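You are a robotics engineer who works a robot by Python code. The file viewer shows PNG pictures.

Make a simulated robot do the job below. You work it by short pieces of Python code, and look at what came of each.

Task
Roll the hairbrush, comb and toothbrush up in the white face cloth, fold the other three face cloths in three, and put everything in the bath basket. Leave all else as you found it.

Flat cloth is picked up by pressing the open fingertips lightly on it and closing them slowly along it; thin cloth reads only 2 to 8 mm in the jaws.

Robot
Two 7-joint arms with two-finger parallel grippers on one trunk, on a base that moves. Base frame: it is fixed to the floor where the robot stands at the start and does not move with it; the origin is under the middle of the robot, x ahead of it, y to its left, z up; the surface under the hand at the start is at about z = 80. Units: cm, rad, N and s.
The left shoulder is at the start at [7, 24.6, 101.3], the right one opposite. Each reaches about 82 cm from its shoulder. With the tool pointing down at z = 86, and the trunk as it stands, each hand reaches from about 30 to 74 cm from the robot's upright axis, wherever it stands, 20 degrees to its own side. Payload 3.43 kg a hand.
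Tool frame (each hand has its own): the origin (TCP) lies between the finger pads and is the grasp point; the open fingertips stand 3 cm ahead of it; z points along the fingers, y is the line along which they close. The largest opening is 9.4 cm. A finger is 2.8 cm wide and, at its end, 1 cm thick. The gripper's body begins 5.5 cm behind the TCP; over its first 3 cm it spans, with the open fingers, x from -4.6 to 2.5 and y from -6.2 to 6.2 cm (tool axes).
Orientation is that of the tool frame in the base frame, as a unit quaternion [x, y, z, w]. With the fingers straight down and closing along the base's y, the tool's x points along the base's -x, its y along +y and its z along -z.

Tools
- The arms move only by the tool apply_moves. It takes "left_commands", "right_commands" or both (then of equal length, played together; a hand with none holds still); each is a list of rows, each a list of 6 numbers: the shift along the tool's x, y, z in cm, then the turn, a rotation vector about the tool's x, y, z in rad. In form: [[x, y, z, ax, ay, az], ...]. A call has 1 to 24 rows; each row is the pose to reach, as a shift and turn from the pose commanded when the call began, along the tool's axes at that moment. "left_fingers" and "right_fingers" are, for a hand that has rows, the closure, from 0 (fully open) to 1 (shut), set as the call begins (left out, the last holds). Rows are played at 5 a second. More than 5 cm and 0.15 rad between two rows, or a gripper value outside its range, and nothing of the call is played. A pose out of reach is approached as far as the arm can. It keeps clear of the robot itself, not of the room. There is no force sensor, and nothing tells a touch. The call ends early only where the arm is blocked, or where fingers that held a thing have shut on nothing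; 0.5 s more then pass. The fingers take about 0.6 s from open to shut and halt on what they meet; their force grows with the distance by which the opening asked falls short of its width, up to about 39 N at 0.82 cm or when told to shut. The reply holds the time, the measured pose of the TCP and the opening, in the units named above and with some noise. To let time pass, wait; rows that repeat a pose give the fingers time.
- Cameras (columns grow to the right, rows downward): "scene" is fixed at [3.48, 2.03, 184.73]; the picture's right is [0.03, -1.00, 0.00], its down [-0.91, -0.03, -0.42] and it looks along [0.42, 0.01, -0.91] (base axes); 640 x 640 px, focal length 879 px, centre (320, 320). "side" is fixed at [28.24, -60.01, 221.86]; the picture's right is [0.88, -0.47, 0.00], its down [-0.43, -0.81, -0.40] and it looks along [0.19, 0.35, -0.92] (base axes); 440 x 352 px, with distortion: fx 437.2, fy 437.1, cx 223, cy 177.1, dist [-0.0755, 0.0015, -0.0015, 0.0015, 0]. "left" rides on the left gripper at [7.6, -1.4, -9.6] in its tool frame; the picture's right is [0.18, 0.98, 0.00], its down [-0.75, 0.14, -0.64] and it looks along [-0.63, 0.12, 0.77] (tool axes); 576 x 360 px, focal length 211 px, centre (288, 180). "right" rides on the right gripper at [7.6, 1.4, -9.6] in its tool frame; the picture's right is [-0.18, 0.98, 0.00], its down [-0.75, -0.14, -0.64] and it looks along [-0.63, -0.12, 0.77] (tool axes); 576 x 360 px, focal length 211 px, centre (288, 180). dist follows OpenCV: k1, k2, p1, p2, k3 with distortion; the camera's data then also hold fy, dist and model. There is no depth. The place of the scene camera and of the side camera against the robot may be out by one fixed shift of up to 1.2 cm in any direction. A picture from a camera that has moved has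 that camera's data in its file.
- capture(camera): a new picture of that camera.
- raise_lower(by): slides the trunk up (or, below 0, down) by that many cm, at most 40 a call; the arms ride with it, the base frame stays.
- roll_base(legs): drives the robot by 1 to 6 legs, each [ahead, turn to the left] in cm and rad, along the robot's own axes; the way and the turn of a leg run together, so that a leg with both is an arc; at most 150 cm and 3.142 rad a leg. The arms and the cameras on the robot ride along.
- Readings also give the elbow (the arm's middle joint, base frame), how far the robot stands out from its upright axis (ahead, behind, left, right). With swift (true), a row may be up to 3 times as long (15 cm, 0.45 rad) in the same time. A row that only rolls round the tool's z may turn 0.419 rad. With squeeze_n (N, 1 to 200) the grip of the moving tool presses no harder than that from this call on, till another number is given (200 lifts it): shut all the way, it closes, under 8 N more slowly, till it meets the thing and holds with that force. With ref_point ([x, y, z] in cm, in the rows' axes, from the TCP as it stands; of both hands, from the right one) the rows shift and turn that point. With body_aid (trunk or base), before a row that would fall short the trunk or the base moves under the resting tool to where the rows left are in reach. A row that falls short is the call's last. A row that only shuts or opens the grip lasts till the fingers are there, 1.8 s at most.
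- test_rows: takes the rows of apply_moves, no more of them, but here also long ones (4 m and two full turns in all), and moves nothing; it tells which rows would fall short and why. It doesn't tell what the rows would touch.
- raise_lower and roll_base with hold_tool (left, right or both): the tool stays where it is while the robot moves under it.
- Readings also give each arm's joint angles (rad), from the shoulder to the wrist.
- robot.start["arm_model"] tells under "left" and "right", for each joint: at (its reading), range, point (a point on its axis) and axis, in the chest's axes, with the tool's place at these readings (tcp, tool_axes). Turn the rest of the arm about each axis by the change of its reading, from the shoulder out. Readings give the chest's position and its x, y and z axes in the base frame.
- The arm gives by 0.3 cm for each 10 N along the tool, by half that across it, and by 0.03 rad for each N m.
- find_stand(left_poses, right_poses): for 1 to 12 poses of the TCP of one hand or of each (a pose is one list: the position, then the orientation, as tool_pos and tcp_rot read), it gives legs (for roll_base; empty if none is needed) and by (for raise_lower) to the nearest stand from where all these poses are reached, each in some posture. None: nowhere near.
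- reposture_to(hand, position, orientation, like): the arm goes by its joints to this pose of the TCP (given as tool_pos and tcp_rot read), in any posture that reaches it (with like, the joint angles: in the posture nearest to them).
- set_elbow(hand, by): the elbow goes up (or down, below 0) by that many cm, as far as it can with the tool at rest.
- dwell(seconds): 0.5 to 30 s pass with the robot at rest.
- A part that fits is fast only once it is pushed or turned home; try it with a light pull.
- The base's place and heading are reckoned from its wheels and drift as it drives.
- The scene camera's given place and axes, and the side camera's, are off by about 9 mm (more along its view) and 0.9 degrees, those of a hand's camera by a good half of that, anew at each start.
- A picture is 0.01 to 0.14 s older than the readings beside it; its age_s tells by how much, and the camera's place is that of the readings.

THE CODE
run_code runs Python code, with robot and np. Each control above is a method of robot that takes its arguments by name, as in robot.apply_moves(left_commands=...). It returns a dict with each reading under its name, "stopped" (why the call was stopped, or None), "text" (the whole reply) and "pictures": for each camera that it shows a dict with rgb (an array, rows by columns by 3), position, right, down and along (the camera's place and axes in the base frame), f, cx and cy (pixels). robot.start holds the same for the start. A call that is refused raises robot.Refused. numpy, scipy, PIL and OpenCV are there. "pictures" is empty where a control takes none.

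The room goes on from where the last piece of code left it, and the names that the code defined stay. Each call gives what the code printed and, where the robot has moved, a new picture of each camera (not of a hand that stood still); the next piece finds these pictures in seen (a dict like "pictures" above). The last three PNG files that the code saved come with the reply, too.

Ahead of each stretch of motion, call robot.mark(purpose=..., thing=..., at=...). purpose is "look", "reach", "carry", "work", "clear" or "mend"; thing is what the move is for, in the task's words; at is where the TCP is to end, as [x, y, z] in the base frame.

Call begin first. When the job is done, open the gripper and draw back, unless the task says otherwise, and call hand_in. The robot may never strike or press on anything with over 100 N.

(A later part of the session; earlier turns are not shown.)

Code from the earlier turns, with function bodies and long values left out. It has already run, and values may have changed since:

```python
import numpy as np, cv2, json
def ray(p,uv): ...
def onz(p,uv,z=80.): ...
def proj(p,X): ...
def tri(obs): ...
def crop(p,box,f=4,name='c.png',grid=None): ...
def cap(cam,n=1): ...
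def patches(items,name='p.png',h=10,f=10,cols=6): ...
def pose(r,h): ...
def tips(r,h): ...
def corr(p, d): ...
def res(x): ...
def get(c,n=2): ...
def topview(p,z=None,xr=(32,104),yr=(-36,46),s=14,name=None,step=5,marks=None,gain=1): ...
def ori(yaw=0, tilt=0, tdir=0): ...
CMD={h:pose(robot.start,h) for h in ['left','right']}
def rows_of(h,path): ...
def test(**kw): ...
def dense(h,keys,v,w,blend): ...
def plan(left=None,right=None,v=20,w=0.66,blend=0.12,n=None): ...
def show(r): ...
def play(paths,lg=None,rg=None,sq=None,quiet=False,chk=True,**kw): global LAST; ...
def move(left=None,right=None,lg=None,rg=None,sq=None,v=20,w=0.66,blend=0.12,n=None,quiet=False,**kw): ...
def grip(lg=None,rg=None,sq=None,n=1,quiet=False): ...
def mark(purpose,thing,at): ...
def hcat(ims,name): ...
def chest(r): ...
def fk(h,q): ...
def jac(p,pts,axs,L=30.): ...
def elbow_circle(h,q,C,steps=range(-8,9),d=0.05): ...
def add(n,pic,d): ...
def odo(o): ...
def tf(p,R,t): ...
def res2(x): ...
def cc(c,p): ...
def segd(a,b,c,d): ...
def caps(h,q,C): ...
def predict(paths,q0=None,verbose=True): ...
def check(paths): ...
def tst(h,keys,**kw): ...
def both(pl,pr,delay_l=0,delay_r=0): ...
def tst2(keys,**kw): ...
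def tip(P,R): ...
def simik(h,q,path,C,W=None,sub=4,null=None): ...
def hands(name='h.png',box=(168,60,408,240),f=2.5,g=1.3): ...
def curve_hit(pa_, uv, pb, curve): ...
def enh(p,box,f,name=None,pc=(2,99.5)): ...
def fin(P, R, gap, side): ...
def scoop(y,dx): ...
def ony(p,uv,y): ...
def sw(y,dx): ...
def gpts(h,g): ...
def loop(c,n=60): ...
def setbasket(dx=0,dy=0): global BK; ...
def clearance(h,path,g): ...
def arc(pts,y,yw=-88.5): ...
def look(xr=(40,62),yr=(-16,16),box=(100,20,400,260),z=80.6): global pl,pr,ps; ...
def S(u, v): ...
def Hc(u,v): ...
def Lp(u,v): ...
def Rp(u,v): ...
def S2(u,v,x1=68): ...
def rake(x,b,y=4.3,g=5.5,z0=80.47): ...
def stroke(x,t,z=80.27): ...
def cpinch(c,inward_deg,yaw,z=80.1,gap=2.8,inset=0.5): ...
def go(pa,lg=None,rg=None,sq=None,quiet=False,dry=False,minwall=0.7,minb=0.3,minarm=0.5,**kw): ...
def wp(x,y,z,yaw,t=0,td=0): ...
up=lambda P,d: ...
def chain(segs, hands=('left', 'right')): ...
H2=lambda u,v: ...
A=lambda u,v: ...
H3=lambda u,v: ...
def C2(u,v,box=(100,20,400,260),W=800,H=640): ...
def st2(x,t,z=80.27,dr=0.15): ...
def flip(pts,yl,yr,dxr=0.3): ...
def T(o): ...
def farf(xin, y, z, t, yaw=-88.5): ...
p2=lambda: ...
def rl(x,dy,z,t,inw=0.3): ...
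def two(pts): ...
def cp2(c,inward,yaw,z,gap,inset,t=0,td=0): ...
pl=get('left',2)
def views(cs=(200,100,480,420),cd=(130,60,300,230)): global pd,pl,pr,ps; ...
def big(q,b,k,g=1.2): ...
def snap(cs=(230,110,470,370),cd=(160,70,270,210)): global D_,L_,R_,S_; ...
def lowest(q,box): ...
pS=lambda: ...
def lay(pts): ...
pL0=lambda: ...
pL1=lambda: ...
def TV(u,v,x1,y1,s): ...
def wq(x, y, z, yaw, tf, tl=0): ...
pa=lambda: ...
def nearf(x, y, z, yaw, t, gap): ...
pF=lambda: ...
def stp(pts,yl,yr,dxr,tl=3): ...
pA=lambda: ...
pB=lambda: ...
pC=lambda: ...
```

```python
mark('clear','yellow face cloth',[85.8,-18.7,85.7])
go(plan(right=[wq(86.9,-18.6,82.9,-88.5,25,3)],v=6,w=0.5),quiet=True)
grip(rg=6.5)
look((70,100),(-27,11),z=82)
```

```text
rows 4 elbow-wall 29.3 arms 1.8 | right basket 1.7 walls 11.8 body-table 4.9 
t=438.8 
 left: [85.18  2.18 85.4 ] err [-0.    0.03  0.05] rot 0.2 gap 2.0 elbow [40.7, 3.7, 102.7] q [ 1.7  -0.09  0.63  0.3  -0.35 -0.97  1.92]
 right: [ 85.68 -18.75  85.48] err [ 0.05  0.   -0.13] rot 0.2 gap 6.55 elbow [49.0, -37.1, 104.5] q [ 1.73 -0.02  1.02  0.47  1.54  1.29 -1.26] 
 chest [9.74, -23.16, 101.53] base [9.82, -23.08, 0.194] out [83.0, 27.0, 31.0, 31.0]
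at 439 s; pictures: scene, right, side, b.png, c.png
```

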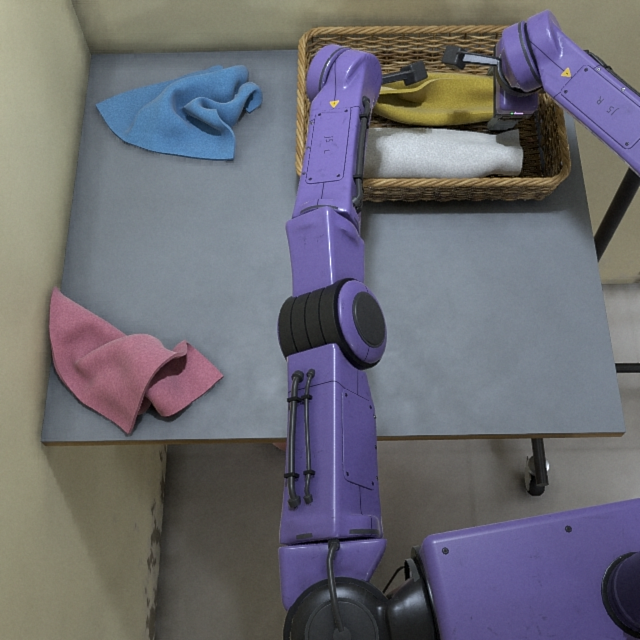

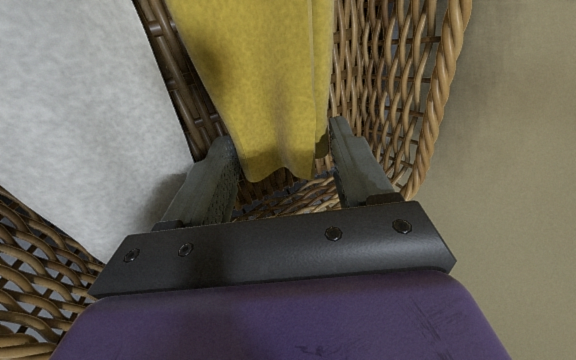

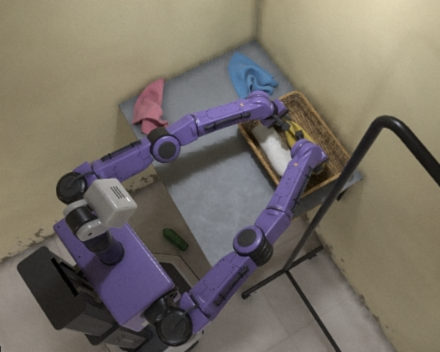

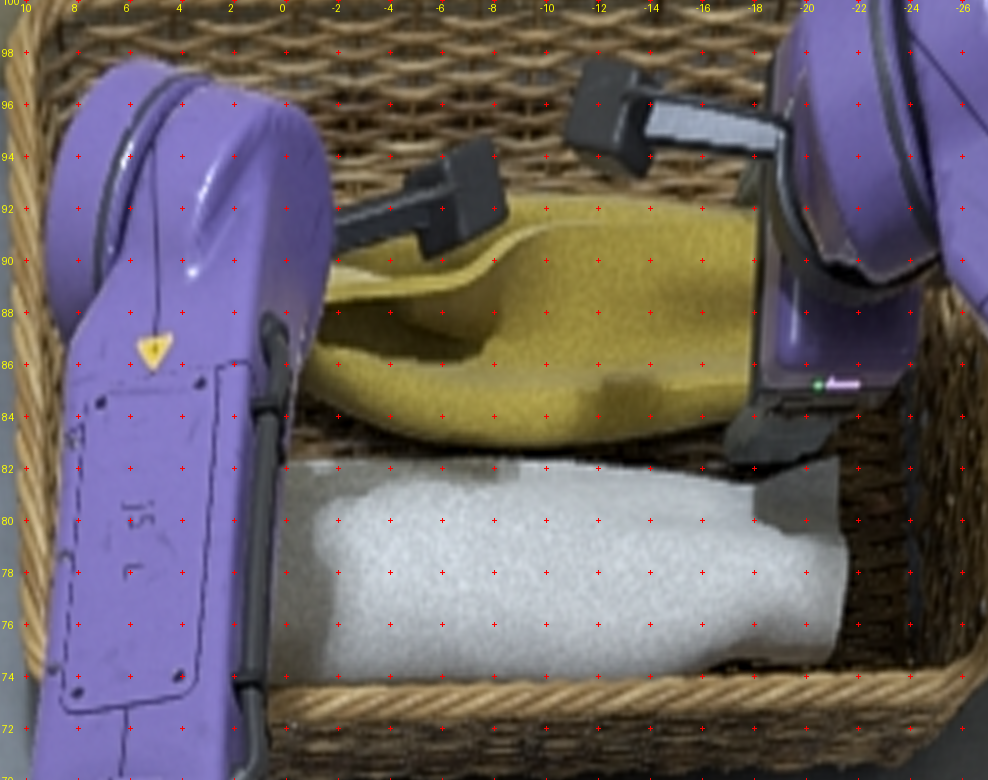

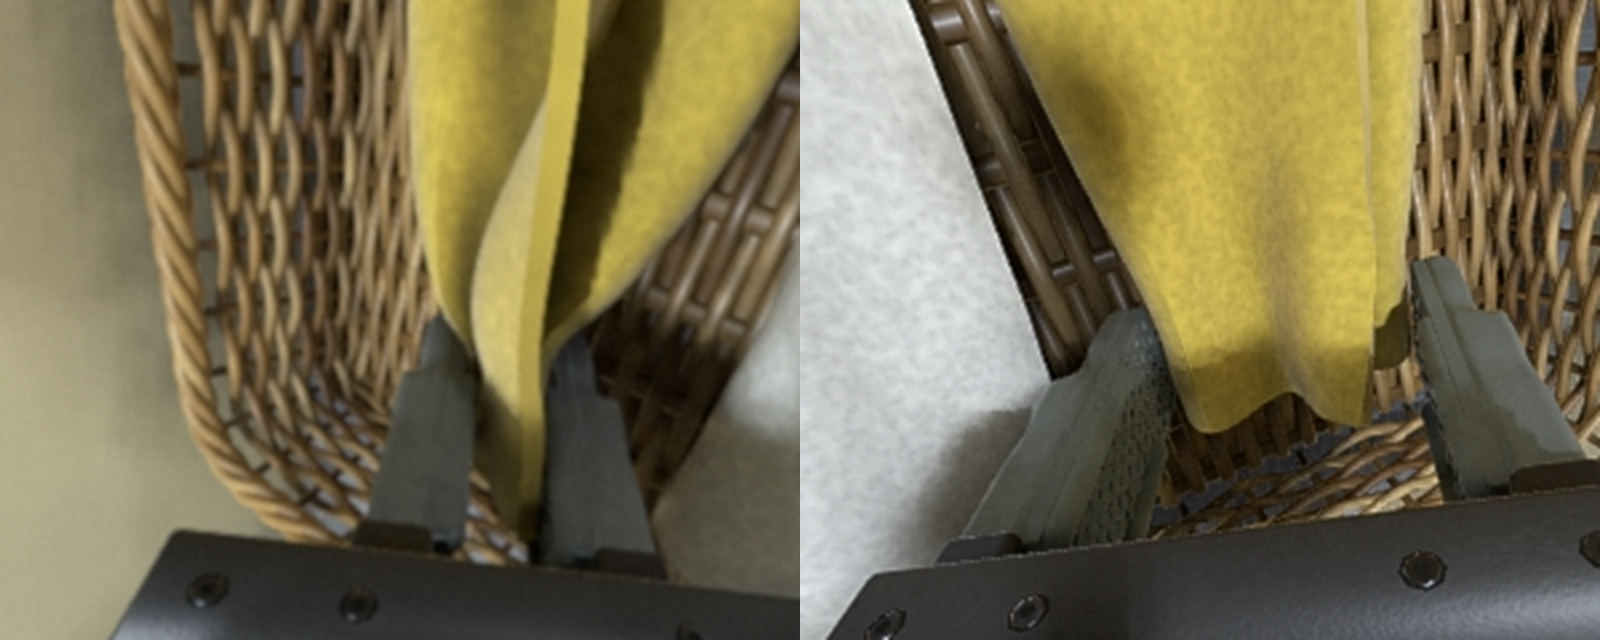

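```python
go(plan(left=[wq(86.9,2.0,83.9,91.5,35.5,-3)],right=[wq(86.9,-18.7,83.7,-88.5,25.5,3)],n=2),quiet=True)
grip(lg=7.0,rg=8.5)
look((70,100),(-27,11),z=82)
```

```text
rows 2 elbow-wall 28.7 arms 2.2 | left basket 2.0 walls 11.2 body-table 5.1 | right basket 2.7 walls 9.8 body-table 4.8 
t=440.5 
 left: [85.17  2.19 86.44] err [0.01 0.04 0.1 ] rot 0.3 gap 6.99 elbow [40.6, 4.4, 104.2] q [ 1.75 -0.07  0.61  0.39 -0.36 -0.93  1.93]
 right: [ 85.67 -18.83  86.23] err [ 0.06  0.02 -0.17] rot 0.3 gap 8.55 elbow [49.1, -37.5, 105.1] q [ 1.75 -0.01  1.02  0.5   1.54  1.29 -1.25] 
 chest [9.72, -23.15, 101.53] base [9.82, -23.08, 0.194] out [85.0, 27.0, 31.0, 31.0]
at 441 s; pictures: scene, right, left, side, b.png, c.png
```

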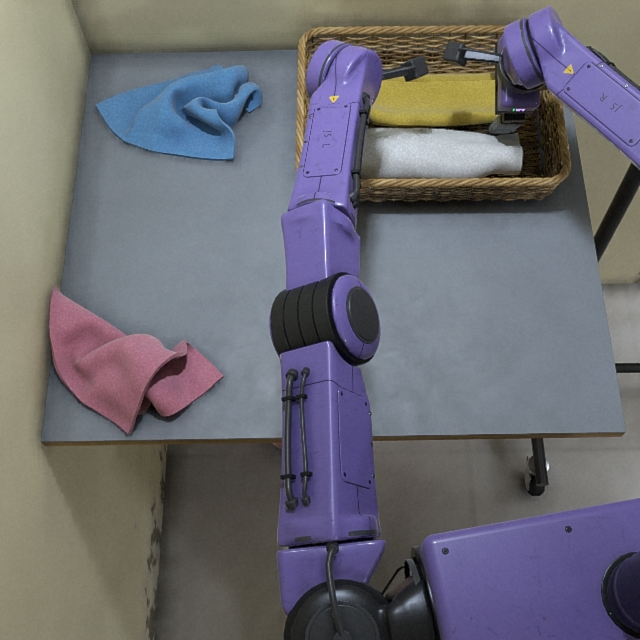

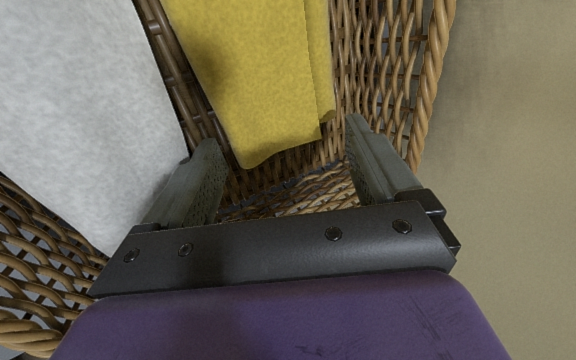

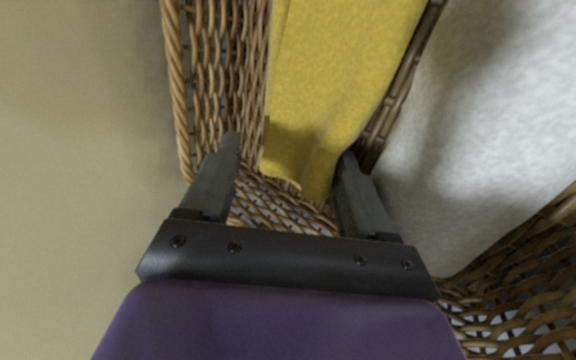

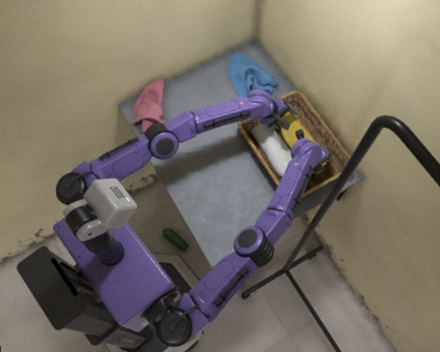

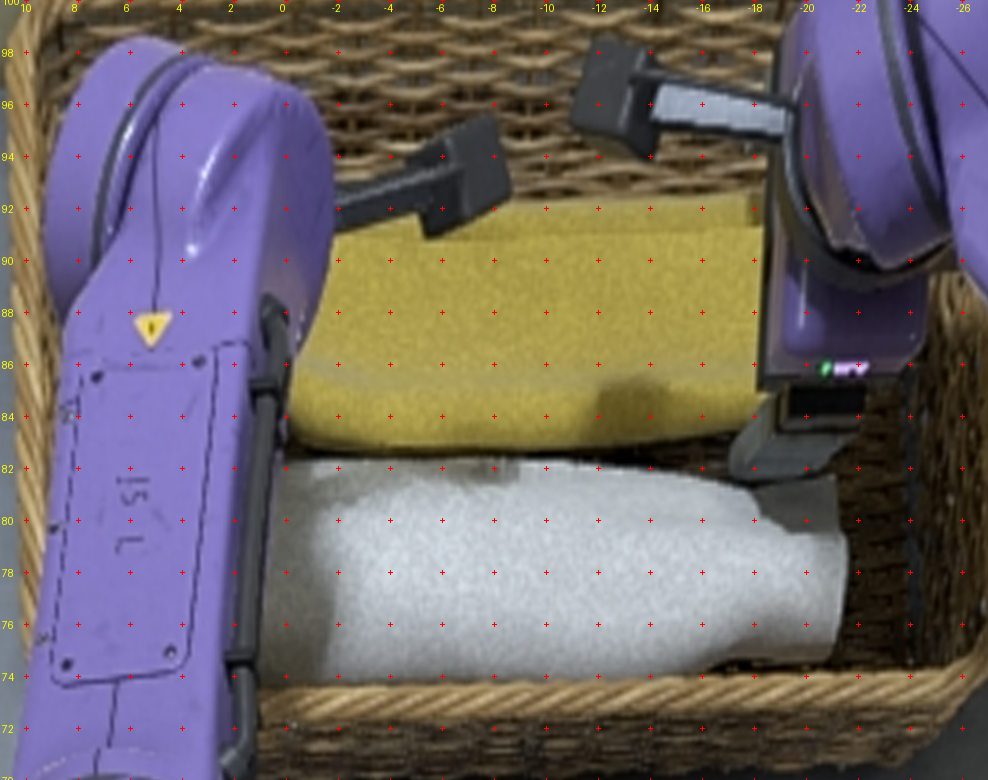

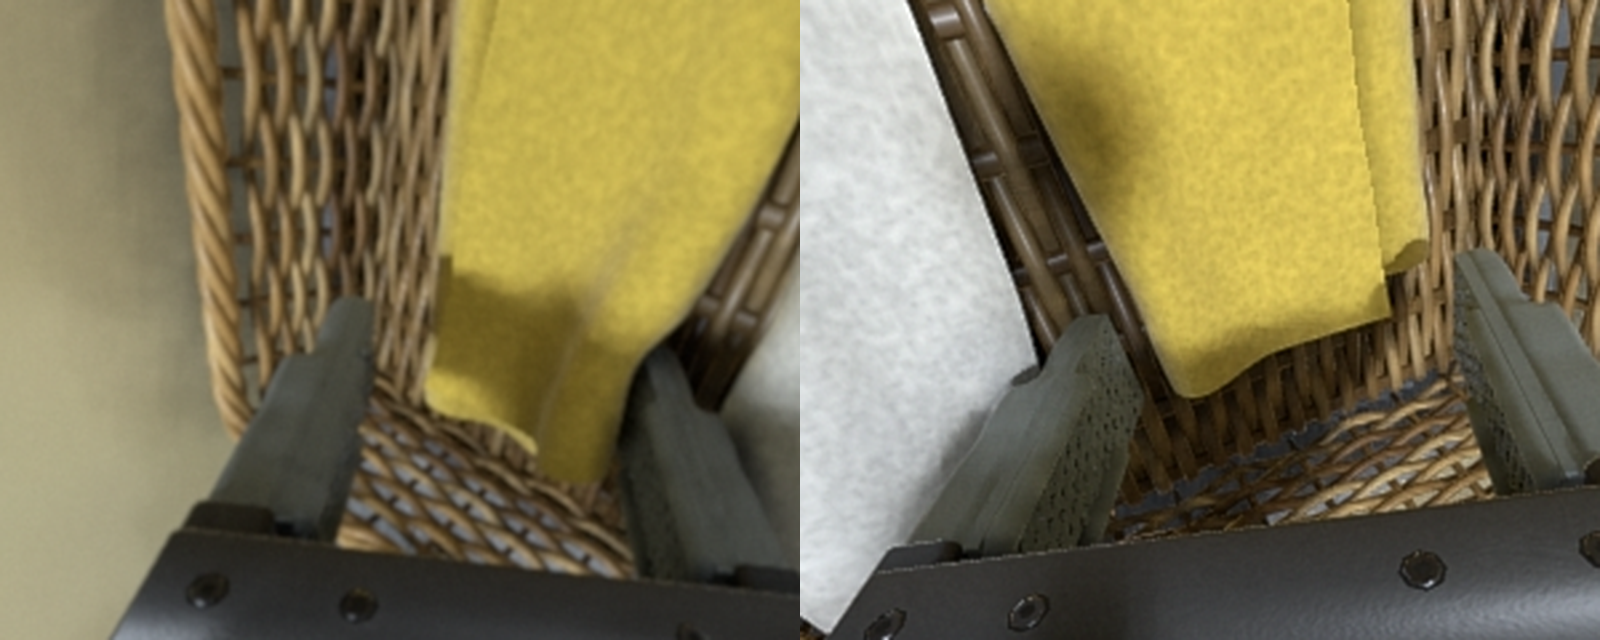

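```python
mark('clear','yellow face cloth',[82,2.5,92])
go(plan(left=[wq(86.0,2.4,86.3,91.5,36,-3),wq(83.5,3,90.5,95,34,-2)],right=[wq(86.4,-18.9,86.3,-88.5,27,3),wq(84,-19.2,90.5,-88.5,26,5)],v=12),quiet=True)
def outerf(c,inward,yaw,t,gap,inset,z):
    # the outer finger (on the corner c) presses at height z; the hand leans by t toward 'inward'
    a=np.radians(inward);h=np.array([np.cos(a),np.sin(a),0]);tt=np.radians(t);d=h*np.cos(tt)+np.array([0,0,np.sin(tt)])
    q=np.array([c[0],c[1],z])+h*(inset-1.0)   # outer edge of the fingertip
    return tip(q+d*(1.0+gap/2),ori(yaw,t,inward))
cB=np.array([77.8,19.3])
PB=outerf(cB,42,132,30,3.7,1.5,80.1)
RW=wp(56,-17,93,-90,55,90)
pa=lambda:plan(left=[wq(80.5,11,90.5,112,30,6),wp(79.5,19,87,126,31,34),up(PB,2.6)],right=[wq(70,-19,93,-89,14,25),RW],v=18)
pb=lambda:plan(left=[PB],v=8)
pc=lambda:plan(left=[outerf(cB+[-10.2,-1.4],42,132,0,3.7,1.1,80.08)],v=9,w=0.5)
print(go(chain([pa,pb,pc]),lg=3.7,rg=4.5,dry=True))
mark('reach','blue face cloth',PB[0].round(1).tolist())
go(pa(),lg=3.7,rg=4.5)
look((70,100),(-27,11),z=82)
```

```text
rows 5 elbow-wall 25.4 arms 2.4 | left basket 2.5 walls 9.5 body-table 4.8 | right basket 3.3 walls 9.0 body-table 5.5 
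rows 21 elbow-wall 14.4 arms 4.8 | left basket 1.6 walls 12.7 body-table 3.3 | right basket 3.4 walls 12.9 body-table 11.7 
{'wall': np.float64(14.362782664201976), 'arm': np.float64(4.8024975846506806), 'q': {'left': array([ 1.93,  0.25,  0.39,  0.7 , -0.02, -1.53,  2.61]), 'right': array([ 1.85,  1.04,  1.39,  2.1 ,  1.96,  0.78, -0.75])}}
rows 10 elbow-wall 17.3 arms 4.8 | left basket 1.6 walls 12.7 body-table 5.9 | right basket 3.4 walls 12.9 body-table 11.7 
t=445.1 
 left: [78.94 20.28 86.82] err [ 0.05 -0.    0.1 ] rot 0.1 gap 3.66 elbow [39.1, 9.1, 108.69] q [ 1.92  0.06  0.21  0.61 -0.3  -1.07  2.63]
 right: [ 56.08 -19.48  94.65] err [ 0.08 -0.02 -0.07] rot 0.1 gap 4.62 elbow [42.3, -65.7, 106.0] q [ 1.87  1.04  1.37  2.1   1.98  0.77 -0.76] 
 chest [9.74, -23.16, 101.51] base [9.82, -23.08, 0.194] out [81.0, 27.0, 32.0, 55.0]
at 445 s; pictures: scene, right, left, side, b.png, c.png
```

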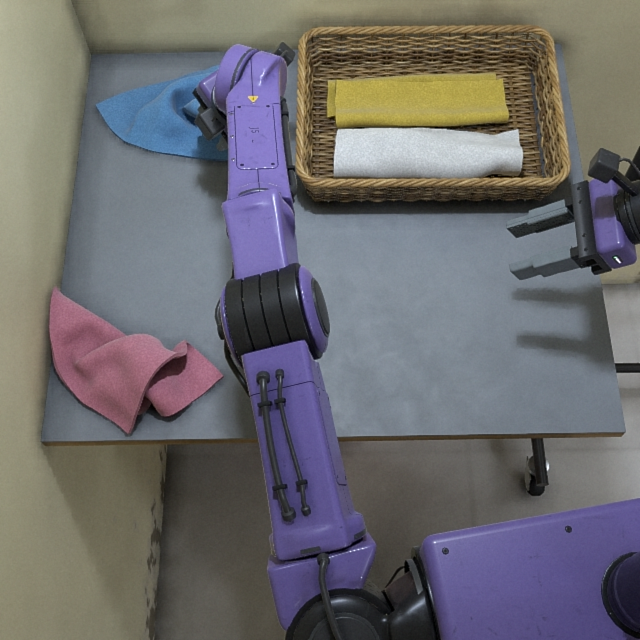

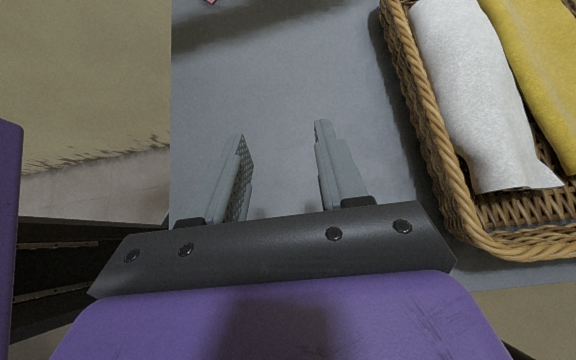

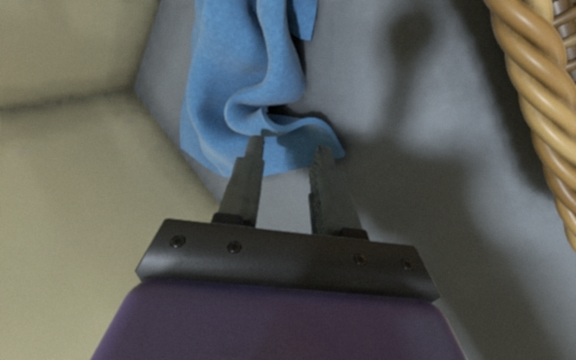

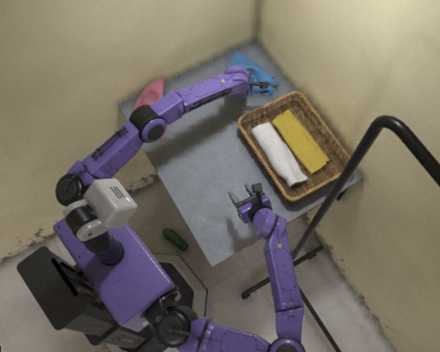

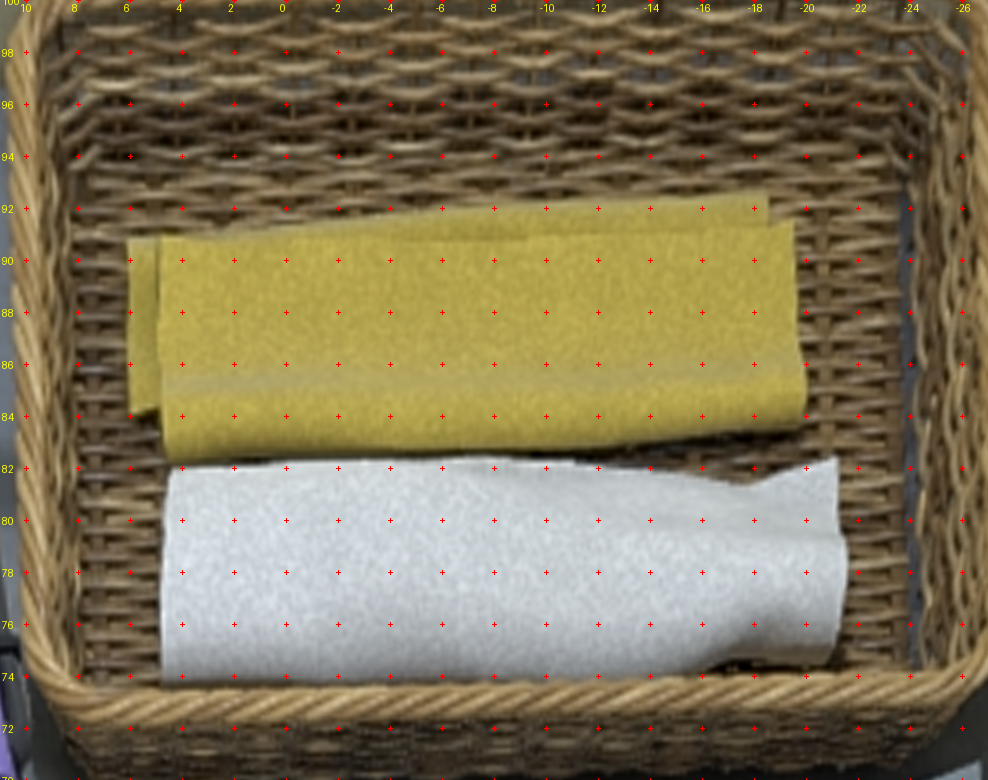

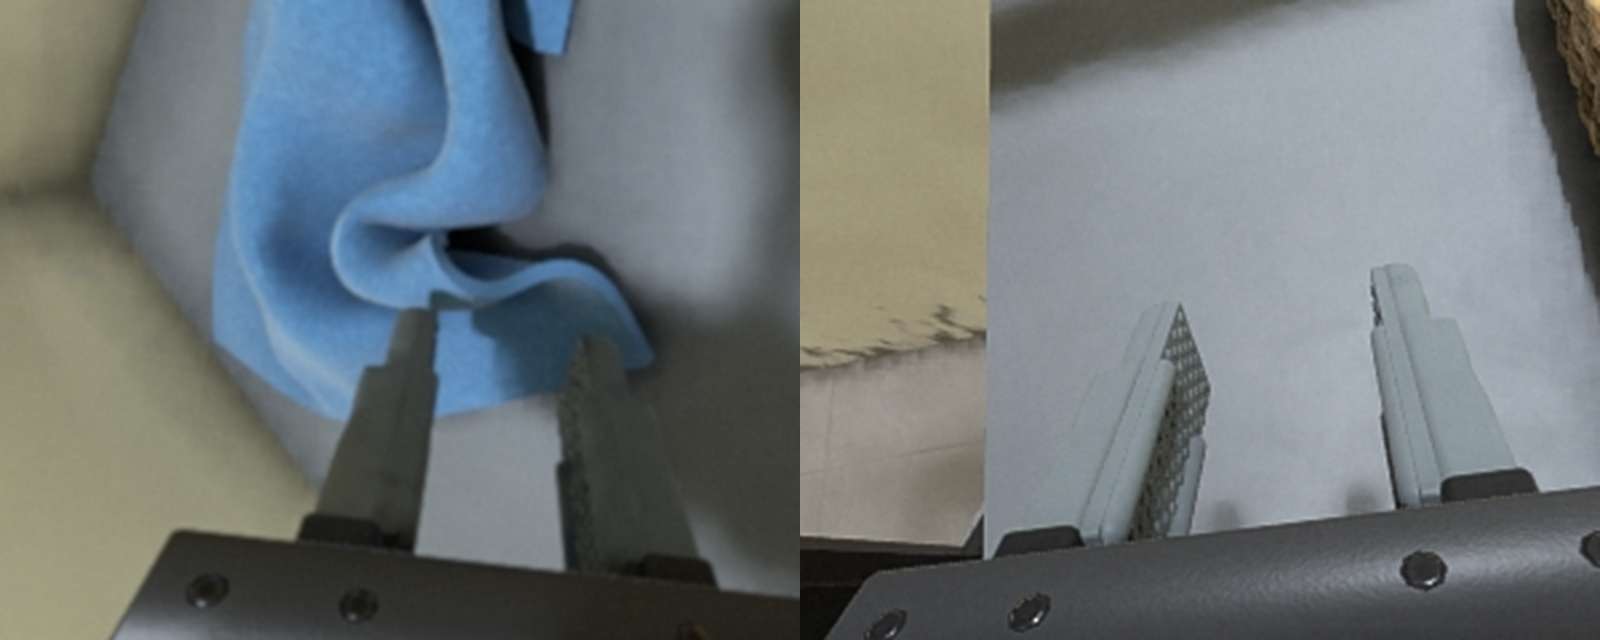

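```python
c=onz(pl,C2(652,360),80.33);print(c.round(2))
cB=0.5*(c[:2]+[77.8,19.3])
PB=outerf(cB,42,132,30,3.7,1.9,80.1)
go(plan(left=[PB],v=8))
mark('work','blue face cloth',[68.6,19.5,83.5])
go(plan(left=[outerf(cB+[-10.5,-1.4],42,132,20,3.7,1.9,80.1)],v=9,w=0.5))
look((60,92),(10,42))
```

```text
[77.81 19.3  80.33]
rows 4 elbow-wall 17.1 arms 23.6 | left basket 3.7 walls 15.5 body-table 3.3 
t=446.2 
 left: [79.21 20.52 84.34] err [ 0.02 -0.03  0.22] rot 0.2 gap 3.66 elbow [39.5, 9.0, 106.8] q [ 1.85  0.06  0.2   0.56 -0.3  -1.04  2.62]
 right: [ 56.03 -19.51  94.68] err [ 0.03 -0.05 -0.04] rot 0.2 gap 4.62 elbow [42.3, -65.7, 106.0] q [ 1.87  1.04  1.36  2.1   1.98  0.77 -0.76] 
 chest [9.68, -23.21, 101.51] base [9.82, -23.08, 0.194] out [81.0, 27.0, 32.0, 55.0] 
rows 8 elbow-wall 16.6 arms 23.9 | left basket 3.5 walls 15.6 body-table 3.3 
t=448.2 
 left: [69.21 19.6  84.08] err [ 0.01 -0.01  0.19] rot 0.2 gap 3.63 elbow [34.4, 12.1, 116.9] q [ 2.24  0.19  0.18  1.25 -0.38 -0.89  2.65]
 right: [ 56.04 -19.5   94.66] err [ 0.04 -0.04 -0.06] rot 0.1 gap 4.62 elbow [42.3, -65.7, 106.0] q [ 1.87  1.04  1.37  2.1   1.98  0.77 -0.76] 
 chest [9.7, -23.2, 101.49] base [9.82, -23.08, 0.194] out [71.0, 27.0, 36.0, 55.0]
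at 448 s; pictures: scene, left, side, b.png, c.png
```

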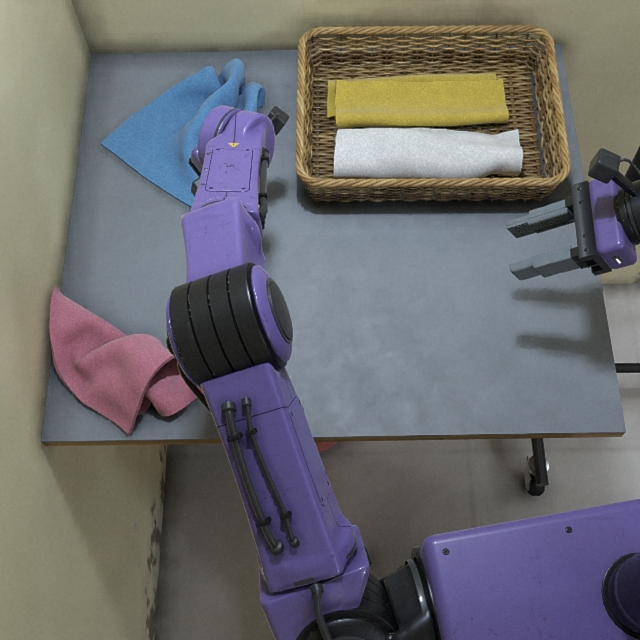

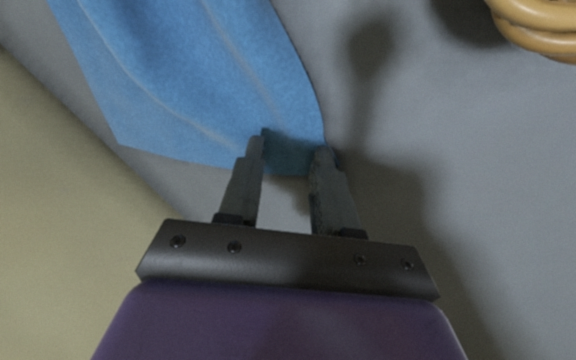

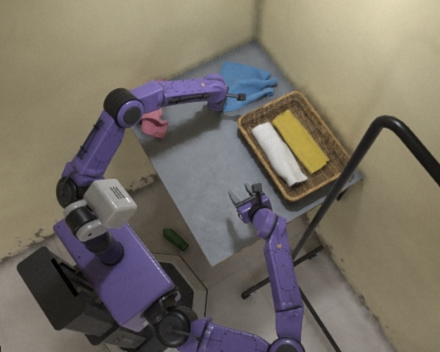

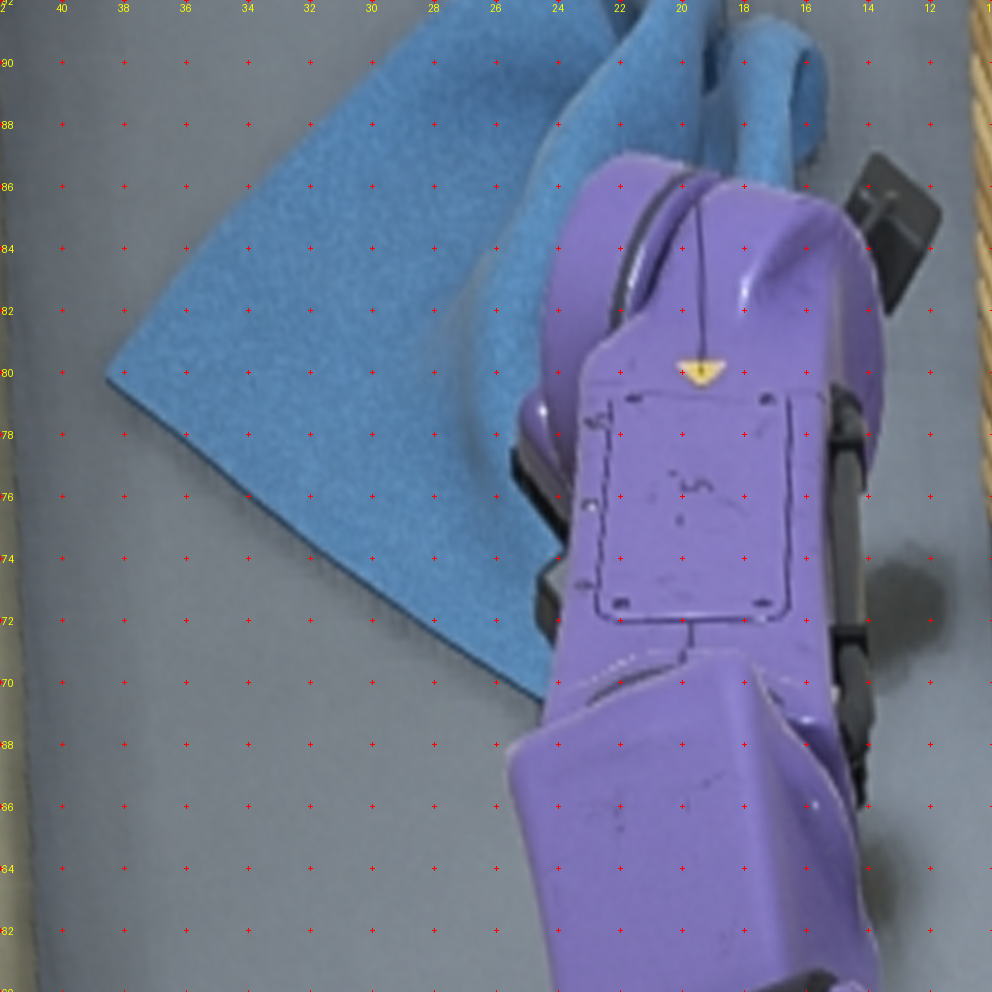

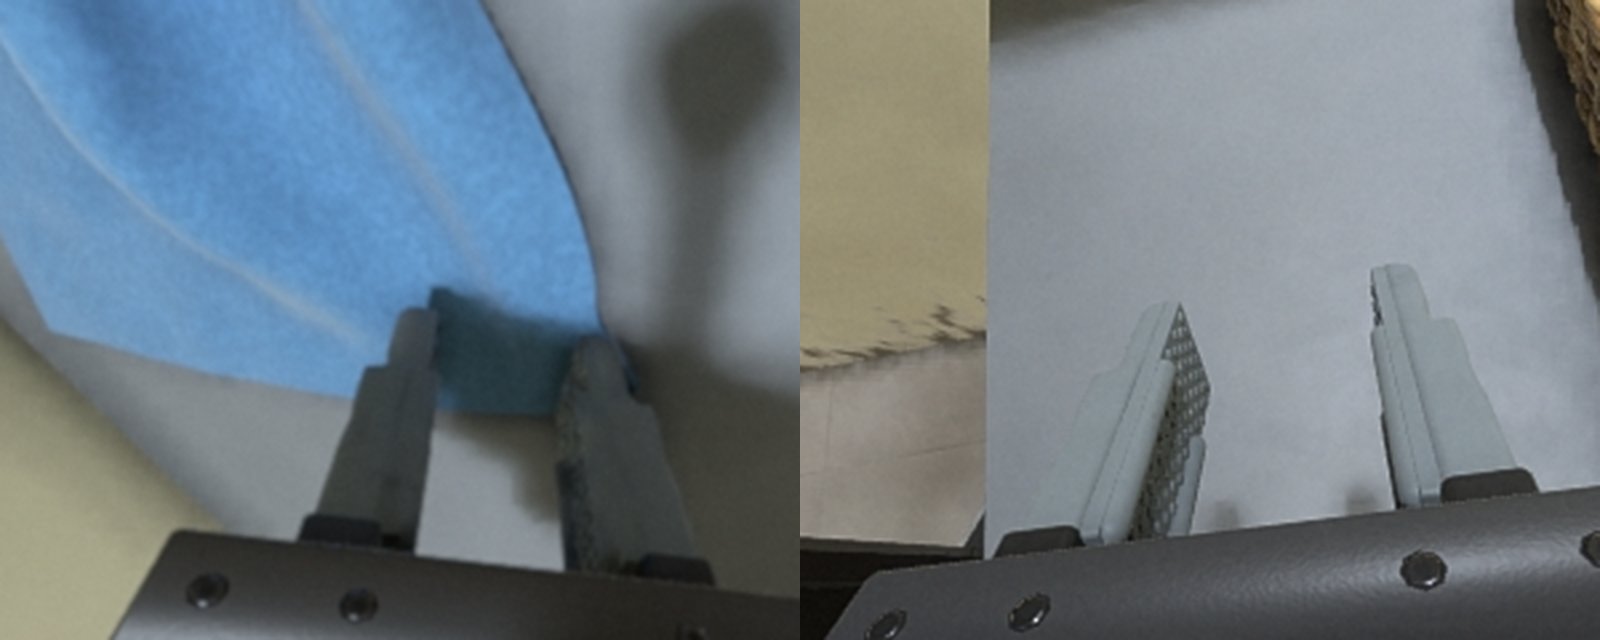

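```python
c=onz(pl,C2(640,398),80.33);e1=onz(pl,C2(440,412),80.33);e2=onz(pl,C2(590,240),80.33)
print(c.round(2),[np.degrees(np.arctan2(*(e-c)[[1,0]])).round(0) for e in (e1,e2)])
cB=c[:2]
go(plan(left=[outerf(cB,38,130,12,3.7,1.2,80.9),outerf(cB,36,127,0,3.7,0.85,80.75),outerf(cB,36,126,0,3.7,0.85,80.07)],v=6,w=0.6))
pl=get('left',2);big(pl,(170,40,420,240),3.5,1.3).save('a.png')
```

```text
[67.3  17.88 80.33] [np.float64(70.0), np.float64(-14.0)]
rows 6 elbow-wall 15.0 arms 27.3 | left basket 5.3 walls 14.5 body-table 3.9 
t=449.6 
 left: [69.55 19.52 83.39] err [0.07 0.05 0.32] rot 0.2 gap 3.66 elbow [37.3, 13.7, 109.6] q [ 1.96  0.25  0.38  0.74 -0.03 -1.51  2.5 ]
 right: [ 56.03 -19.49  94.69] err [ 0.03 -0.03 -0.03] rot 0.2 gap 4.62 elbow [42.3, -65.7, 106.0] q [ 1.87  1.04  1.36  2.1   1.98  0.77 -0.75] 
 chest [9.68, -23.19, 101.5] base [9.82, -23.08, 0.194] out [74.0, 27.0, 37.0, 55.0]
at 450 s; pictures: scene, left, side, a.png
```

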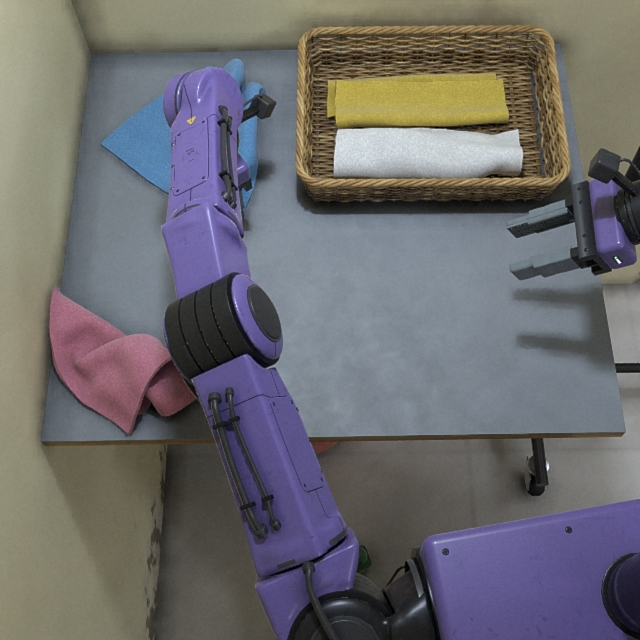

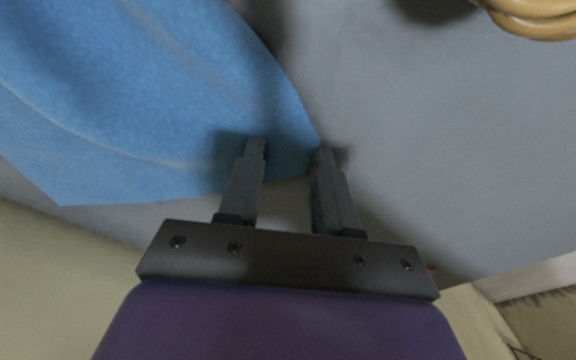

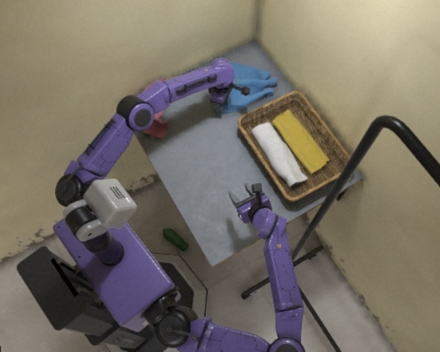

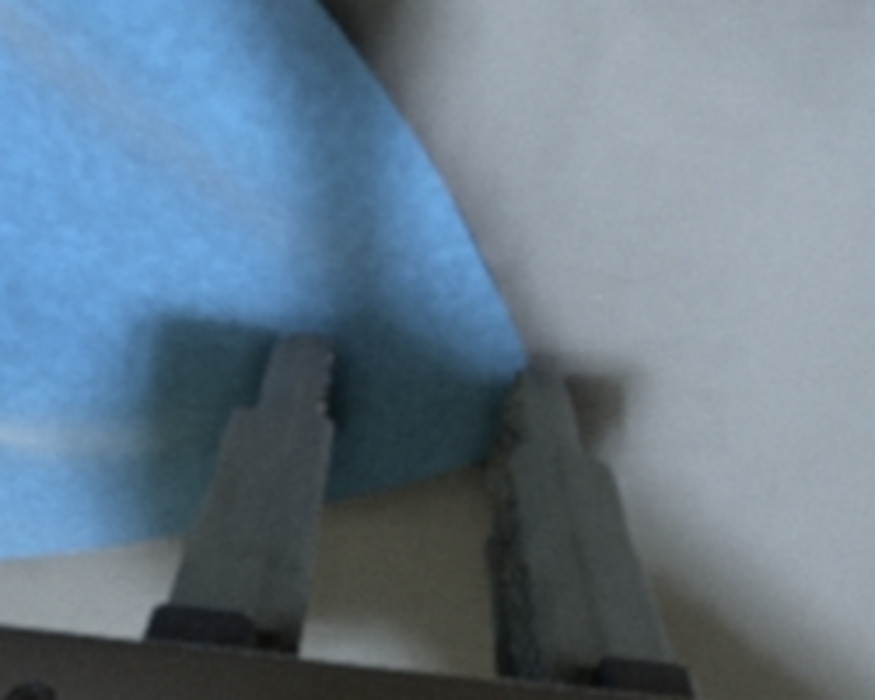

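```python
import inspect
print(CMD)
snap()
```

```text
{'left': (array([69.48, 19.47, 83.07]), Rotation.from_matrix(array([[ 0.59, -0.81,  0.  ],
                            [-0.81, -0.59,  0.  ],
                            [-0.  ,  0.  , -1.  ]]))), 'right': (array([ 56.  , -19.46,  94.72]), Rotation.from_matrix(array([[-0.  ,  1.  ,  0.  ],
                            [ 0.57, -0.  ,  0.82],
                            [ 0.82,  0.  , -0.57]])))}
at 450 s; pictures: a.png, b.png
```

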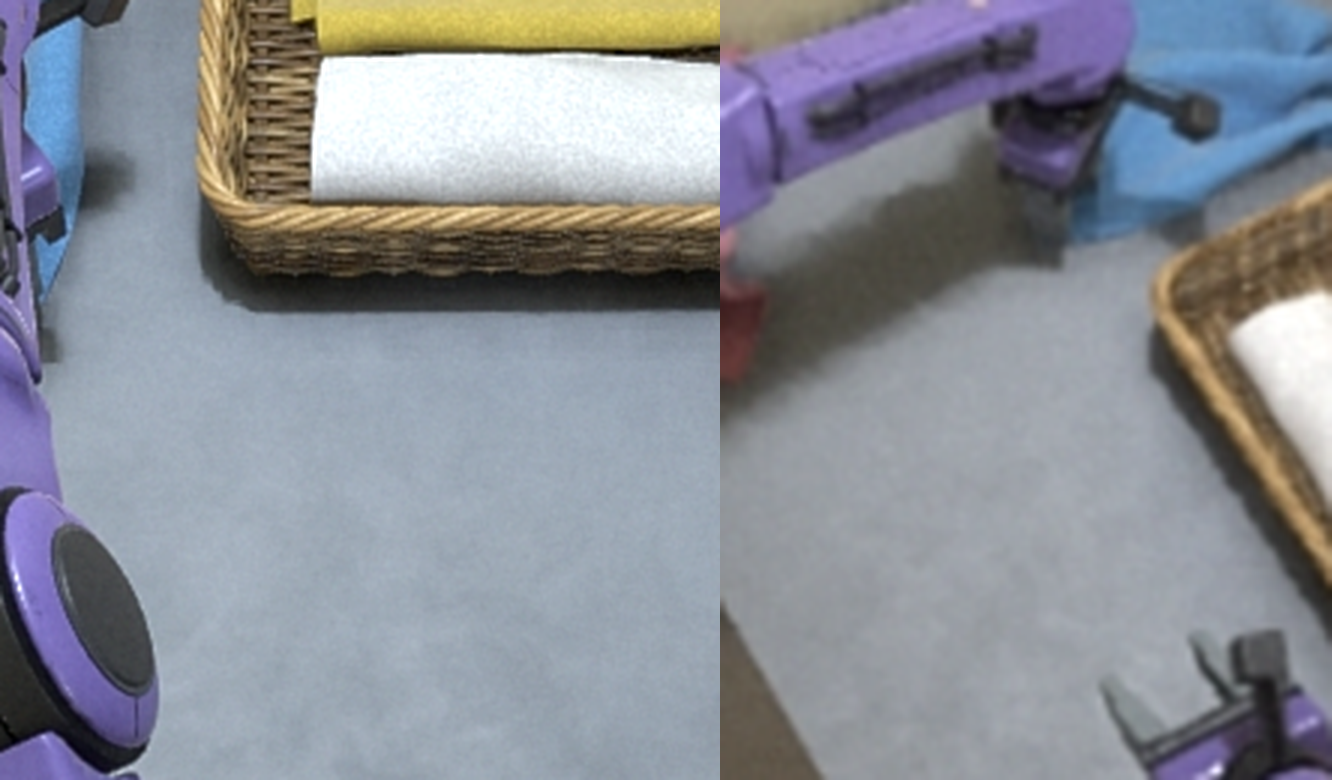

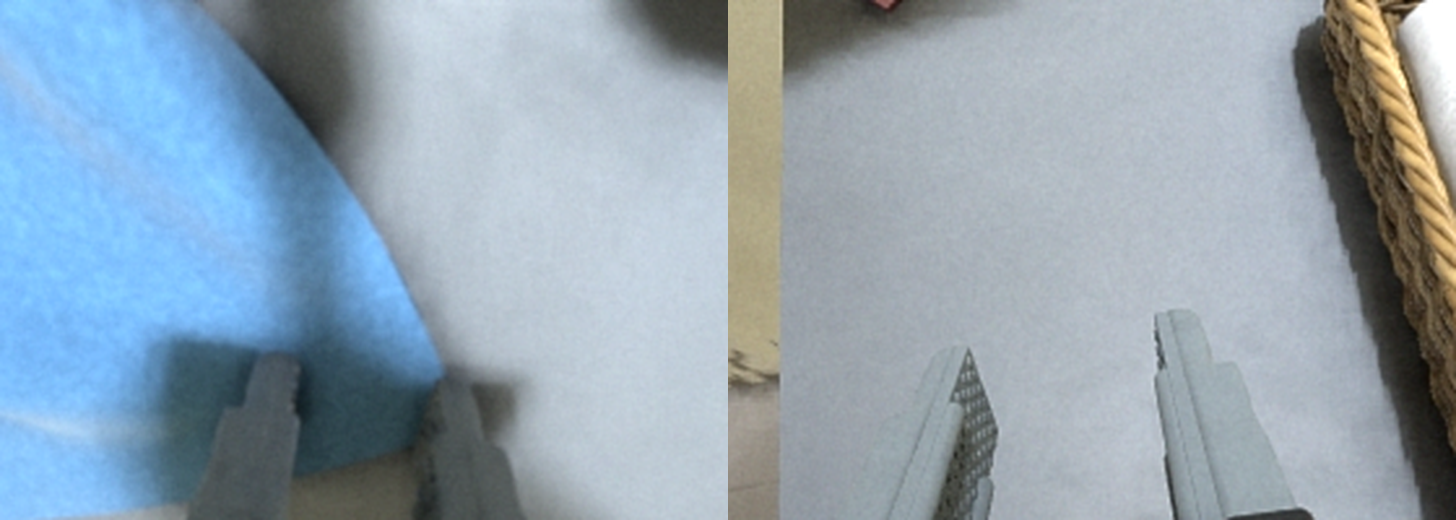

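```python
mark('reach','blue face cloth',CMD['left'][0])
r=grip(lg=0,sq=7)
snap()
```

```text
t=452.0 
 left: [69.52 19.46 83.39] err [ 0.04 -0.01  0.32] rot 0.3 gap 0.52 elbow [37.2, 13.8, 109.7] q [ 1.96  0.25  0.38  0.75 -0.02 -1.51  2.5 ]
 right: [ 56.05 -19.49  94.67] err [ 0.05 -0.03 -0.05] rot 0.2 gap 4.62 elbow [42.3, -65.7, 106.0] q [ 1.87  1.04  1.37  2.1   1.98  0.77 -0.76] 
 chest [9.7, -23.19, 101.49] base [9.82, -23.08, 0.194] out [74.0, 27.0, 37.0, 55.0]
at 452 s; pictures: scene, left, side, a.png, b.png
```

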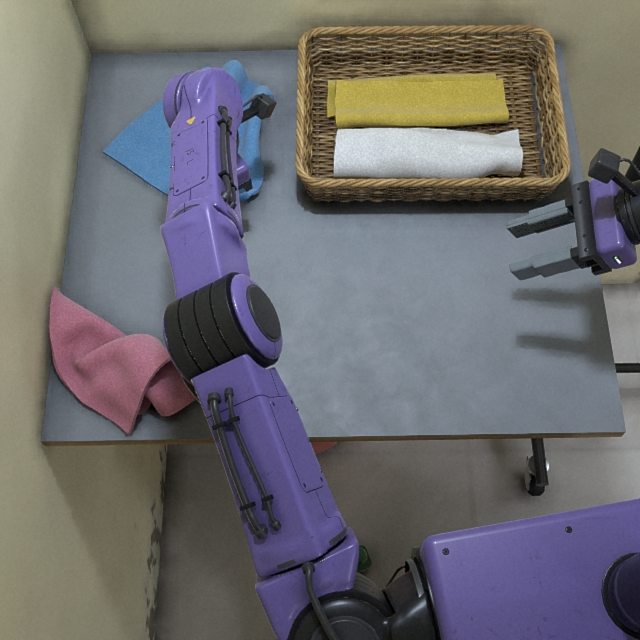

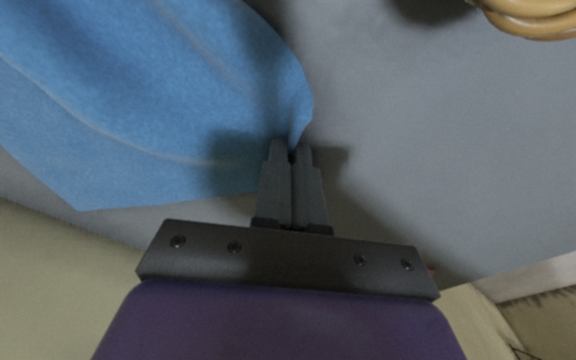

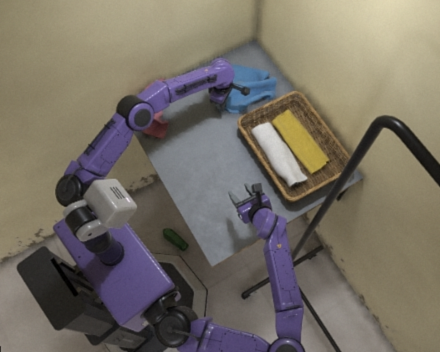

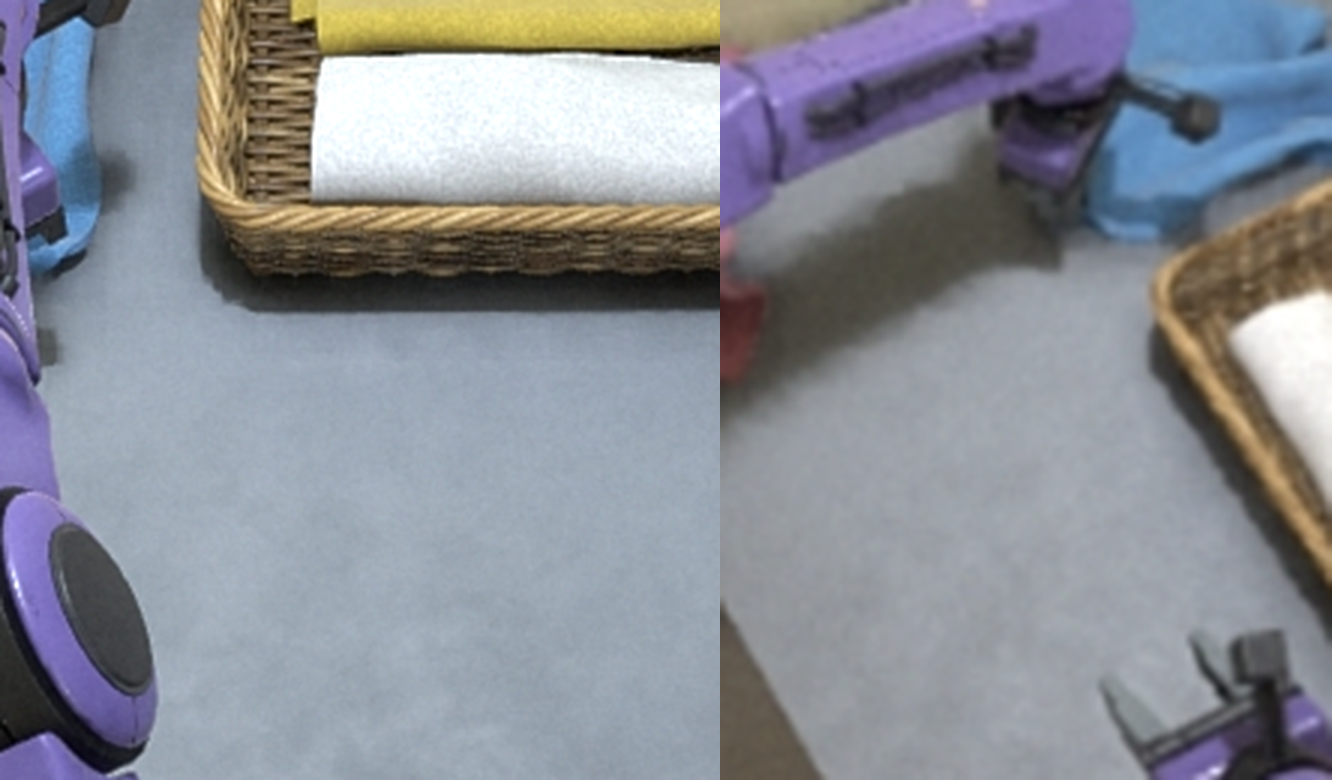

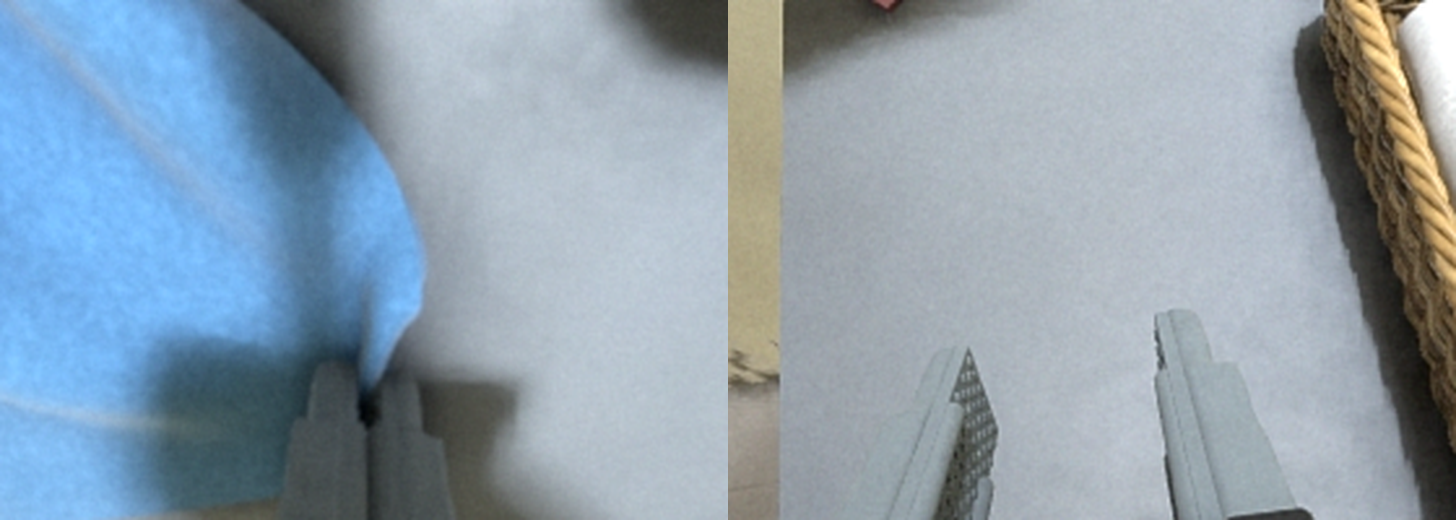

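```python
pa=plan(left=[wp(69.6,19.8,84,122),wp(67.5,19,94,62),wp(61.5,13.5,106,-15),wp(55,5,115.5,-80)],v=14,w=0.7)
go(pa,dry=True);predict(pa)
mark('work','blue face cloth',pa['left'][-1][0])
go(pa,lg=0,sq=22)
snap()
```

```text
rows 29 elbow-wall 14.9 arms 25.9 | left basket 6.5 walls 14.5 body-table 5.0 left hand would fall short: row 21, 22, 23, 24 (row 21: the arm would meet the robot's body; short by 0.7 cm and 2.653 rad; another posture of the arm reaches the last pose; with body_aid the robot looks for a place from which the rows are in reach)
rows 29 wall 14.9 arms 25.9 fing-cam low 88.6 body
  left end q [ 2.47  0.45  1.2   1.1   0.22 -2.63  0.14] elbow [ 27.08  15.74 122.24] margin 0.23 j6 min|j6| 1.53 err 0.00
rows 29 elbow-wall 14.9 arms 25.9 | left basket 6.5 walls 14.5 body-table 5.0 left hand would fall short: row 21, 22, 23, 24 (row 21: the arm would meet the robot's body; short by 0.7 cm and 2.653 rad; another posture of the arm reaches the last pose; with body_aid the robot looks for a place from which the rows are in reach)
Traceback (most recent call last):
  File "code208", line 4, in <module>
    go(pa,lg=0,sq=22)
    ~~^^^^^^^^^^^^^^^
  File "code97", line 13, in go
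    if not ok: raise RuntimeError('not clear')
               ^^^^^^^^^^^^^^^^^^^^^^^^^^^^^^^
RuntimeError: not clear
at 452 s; pictures: scene, side
```

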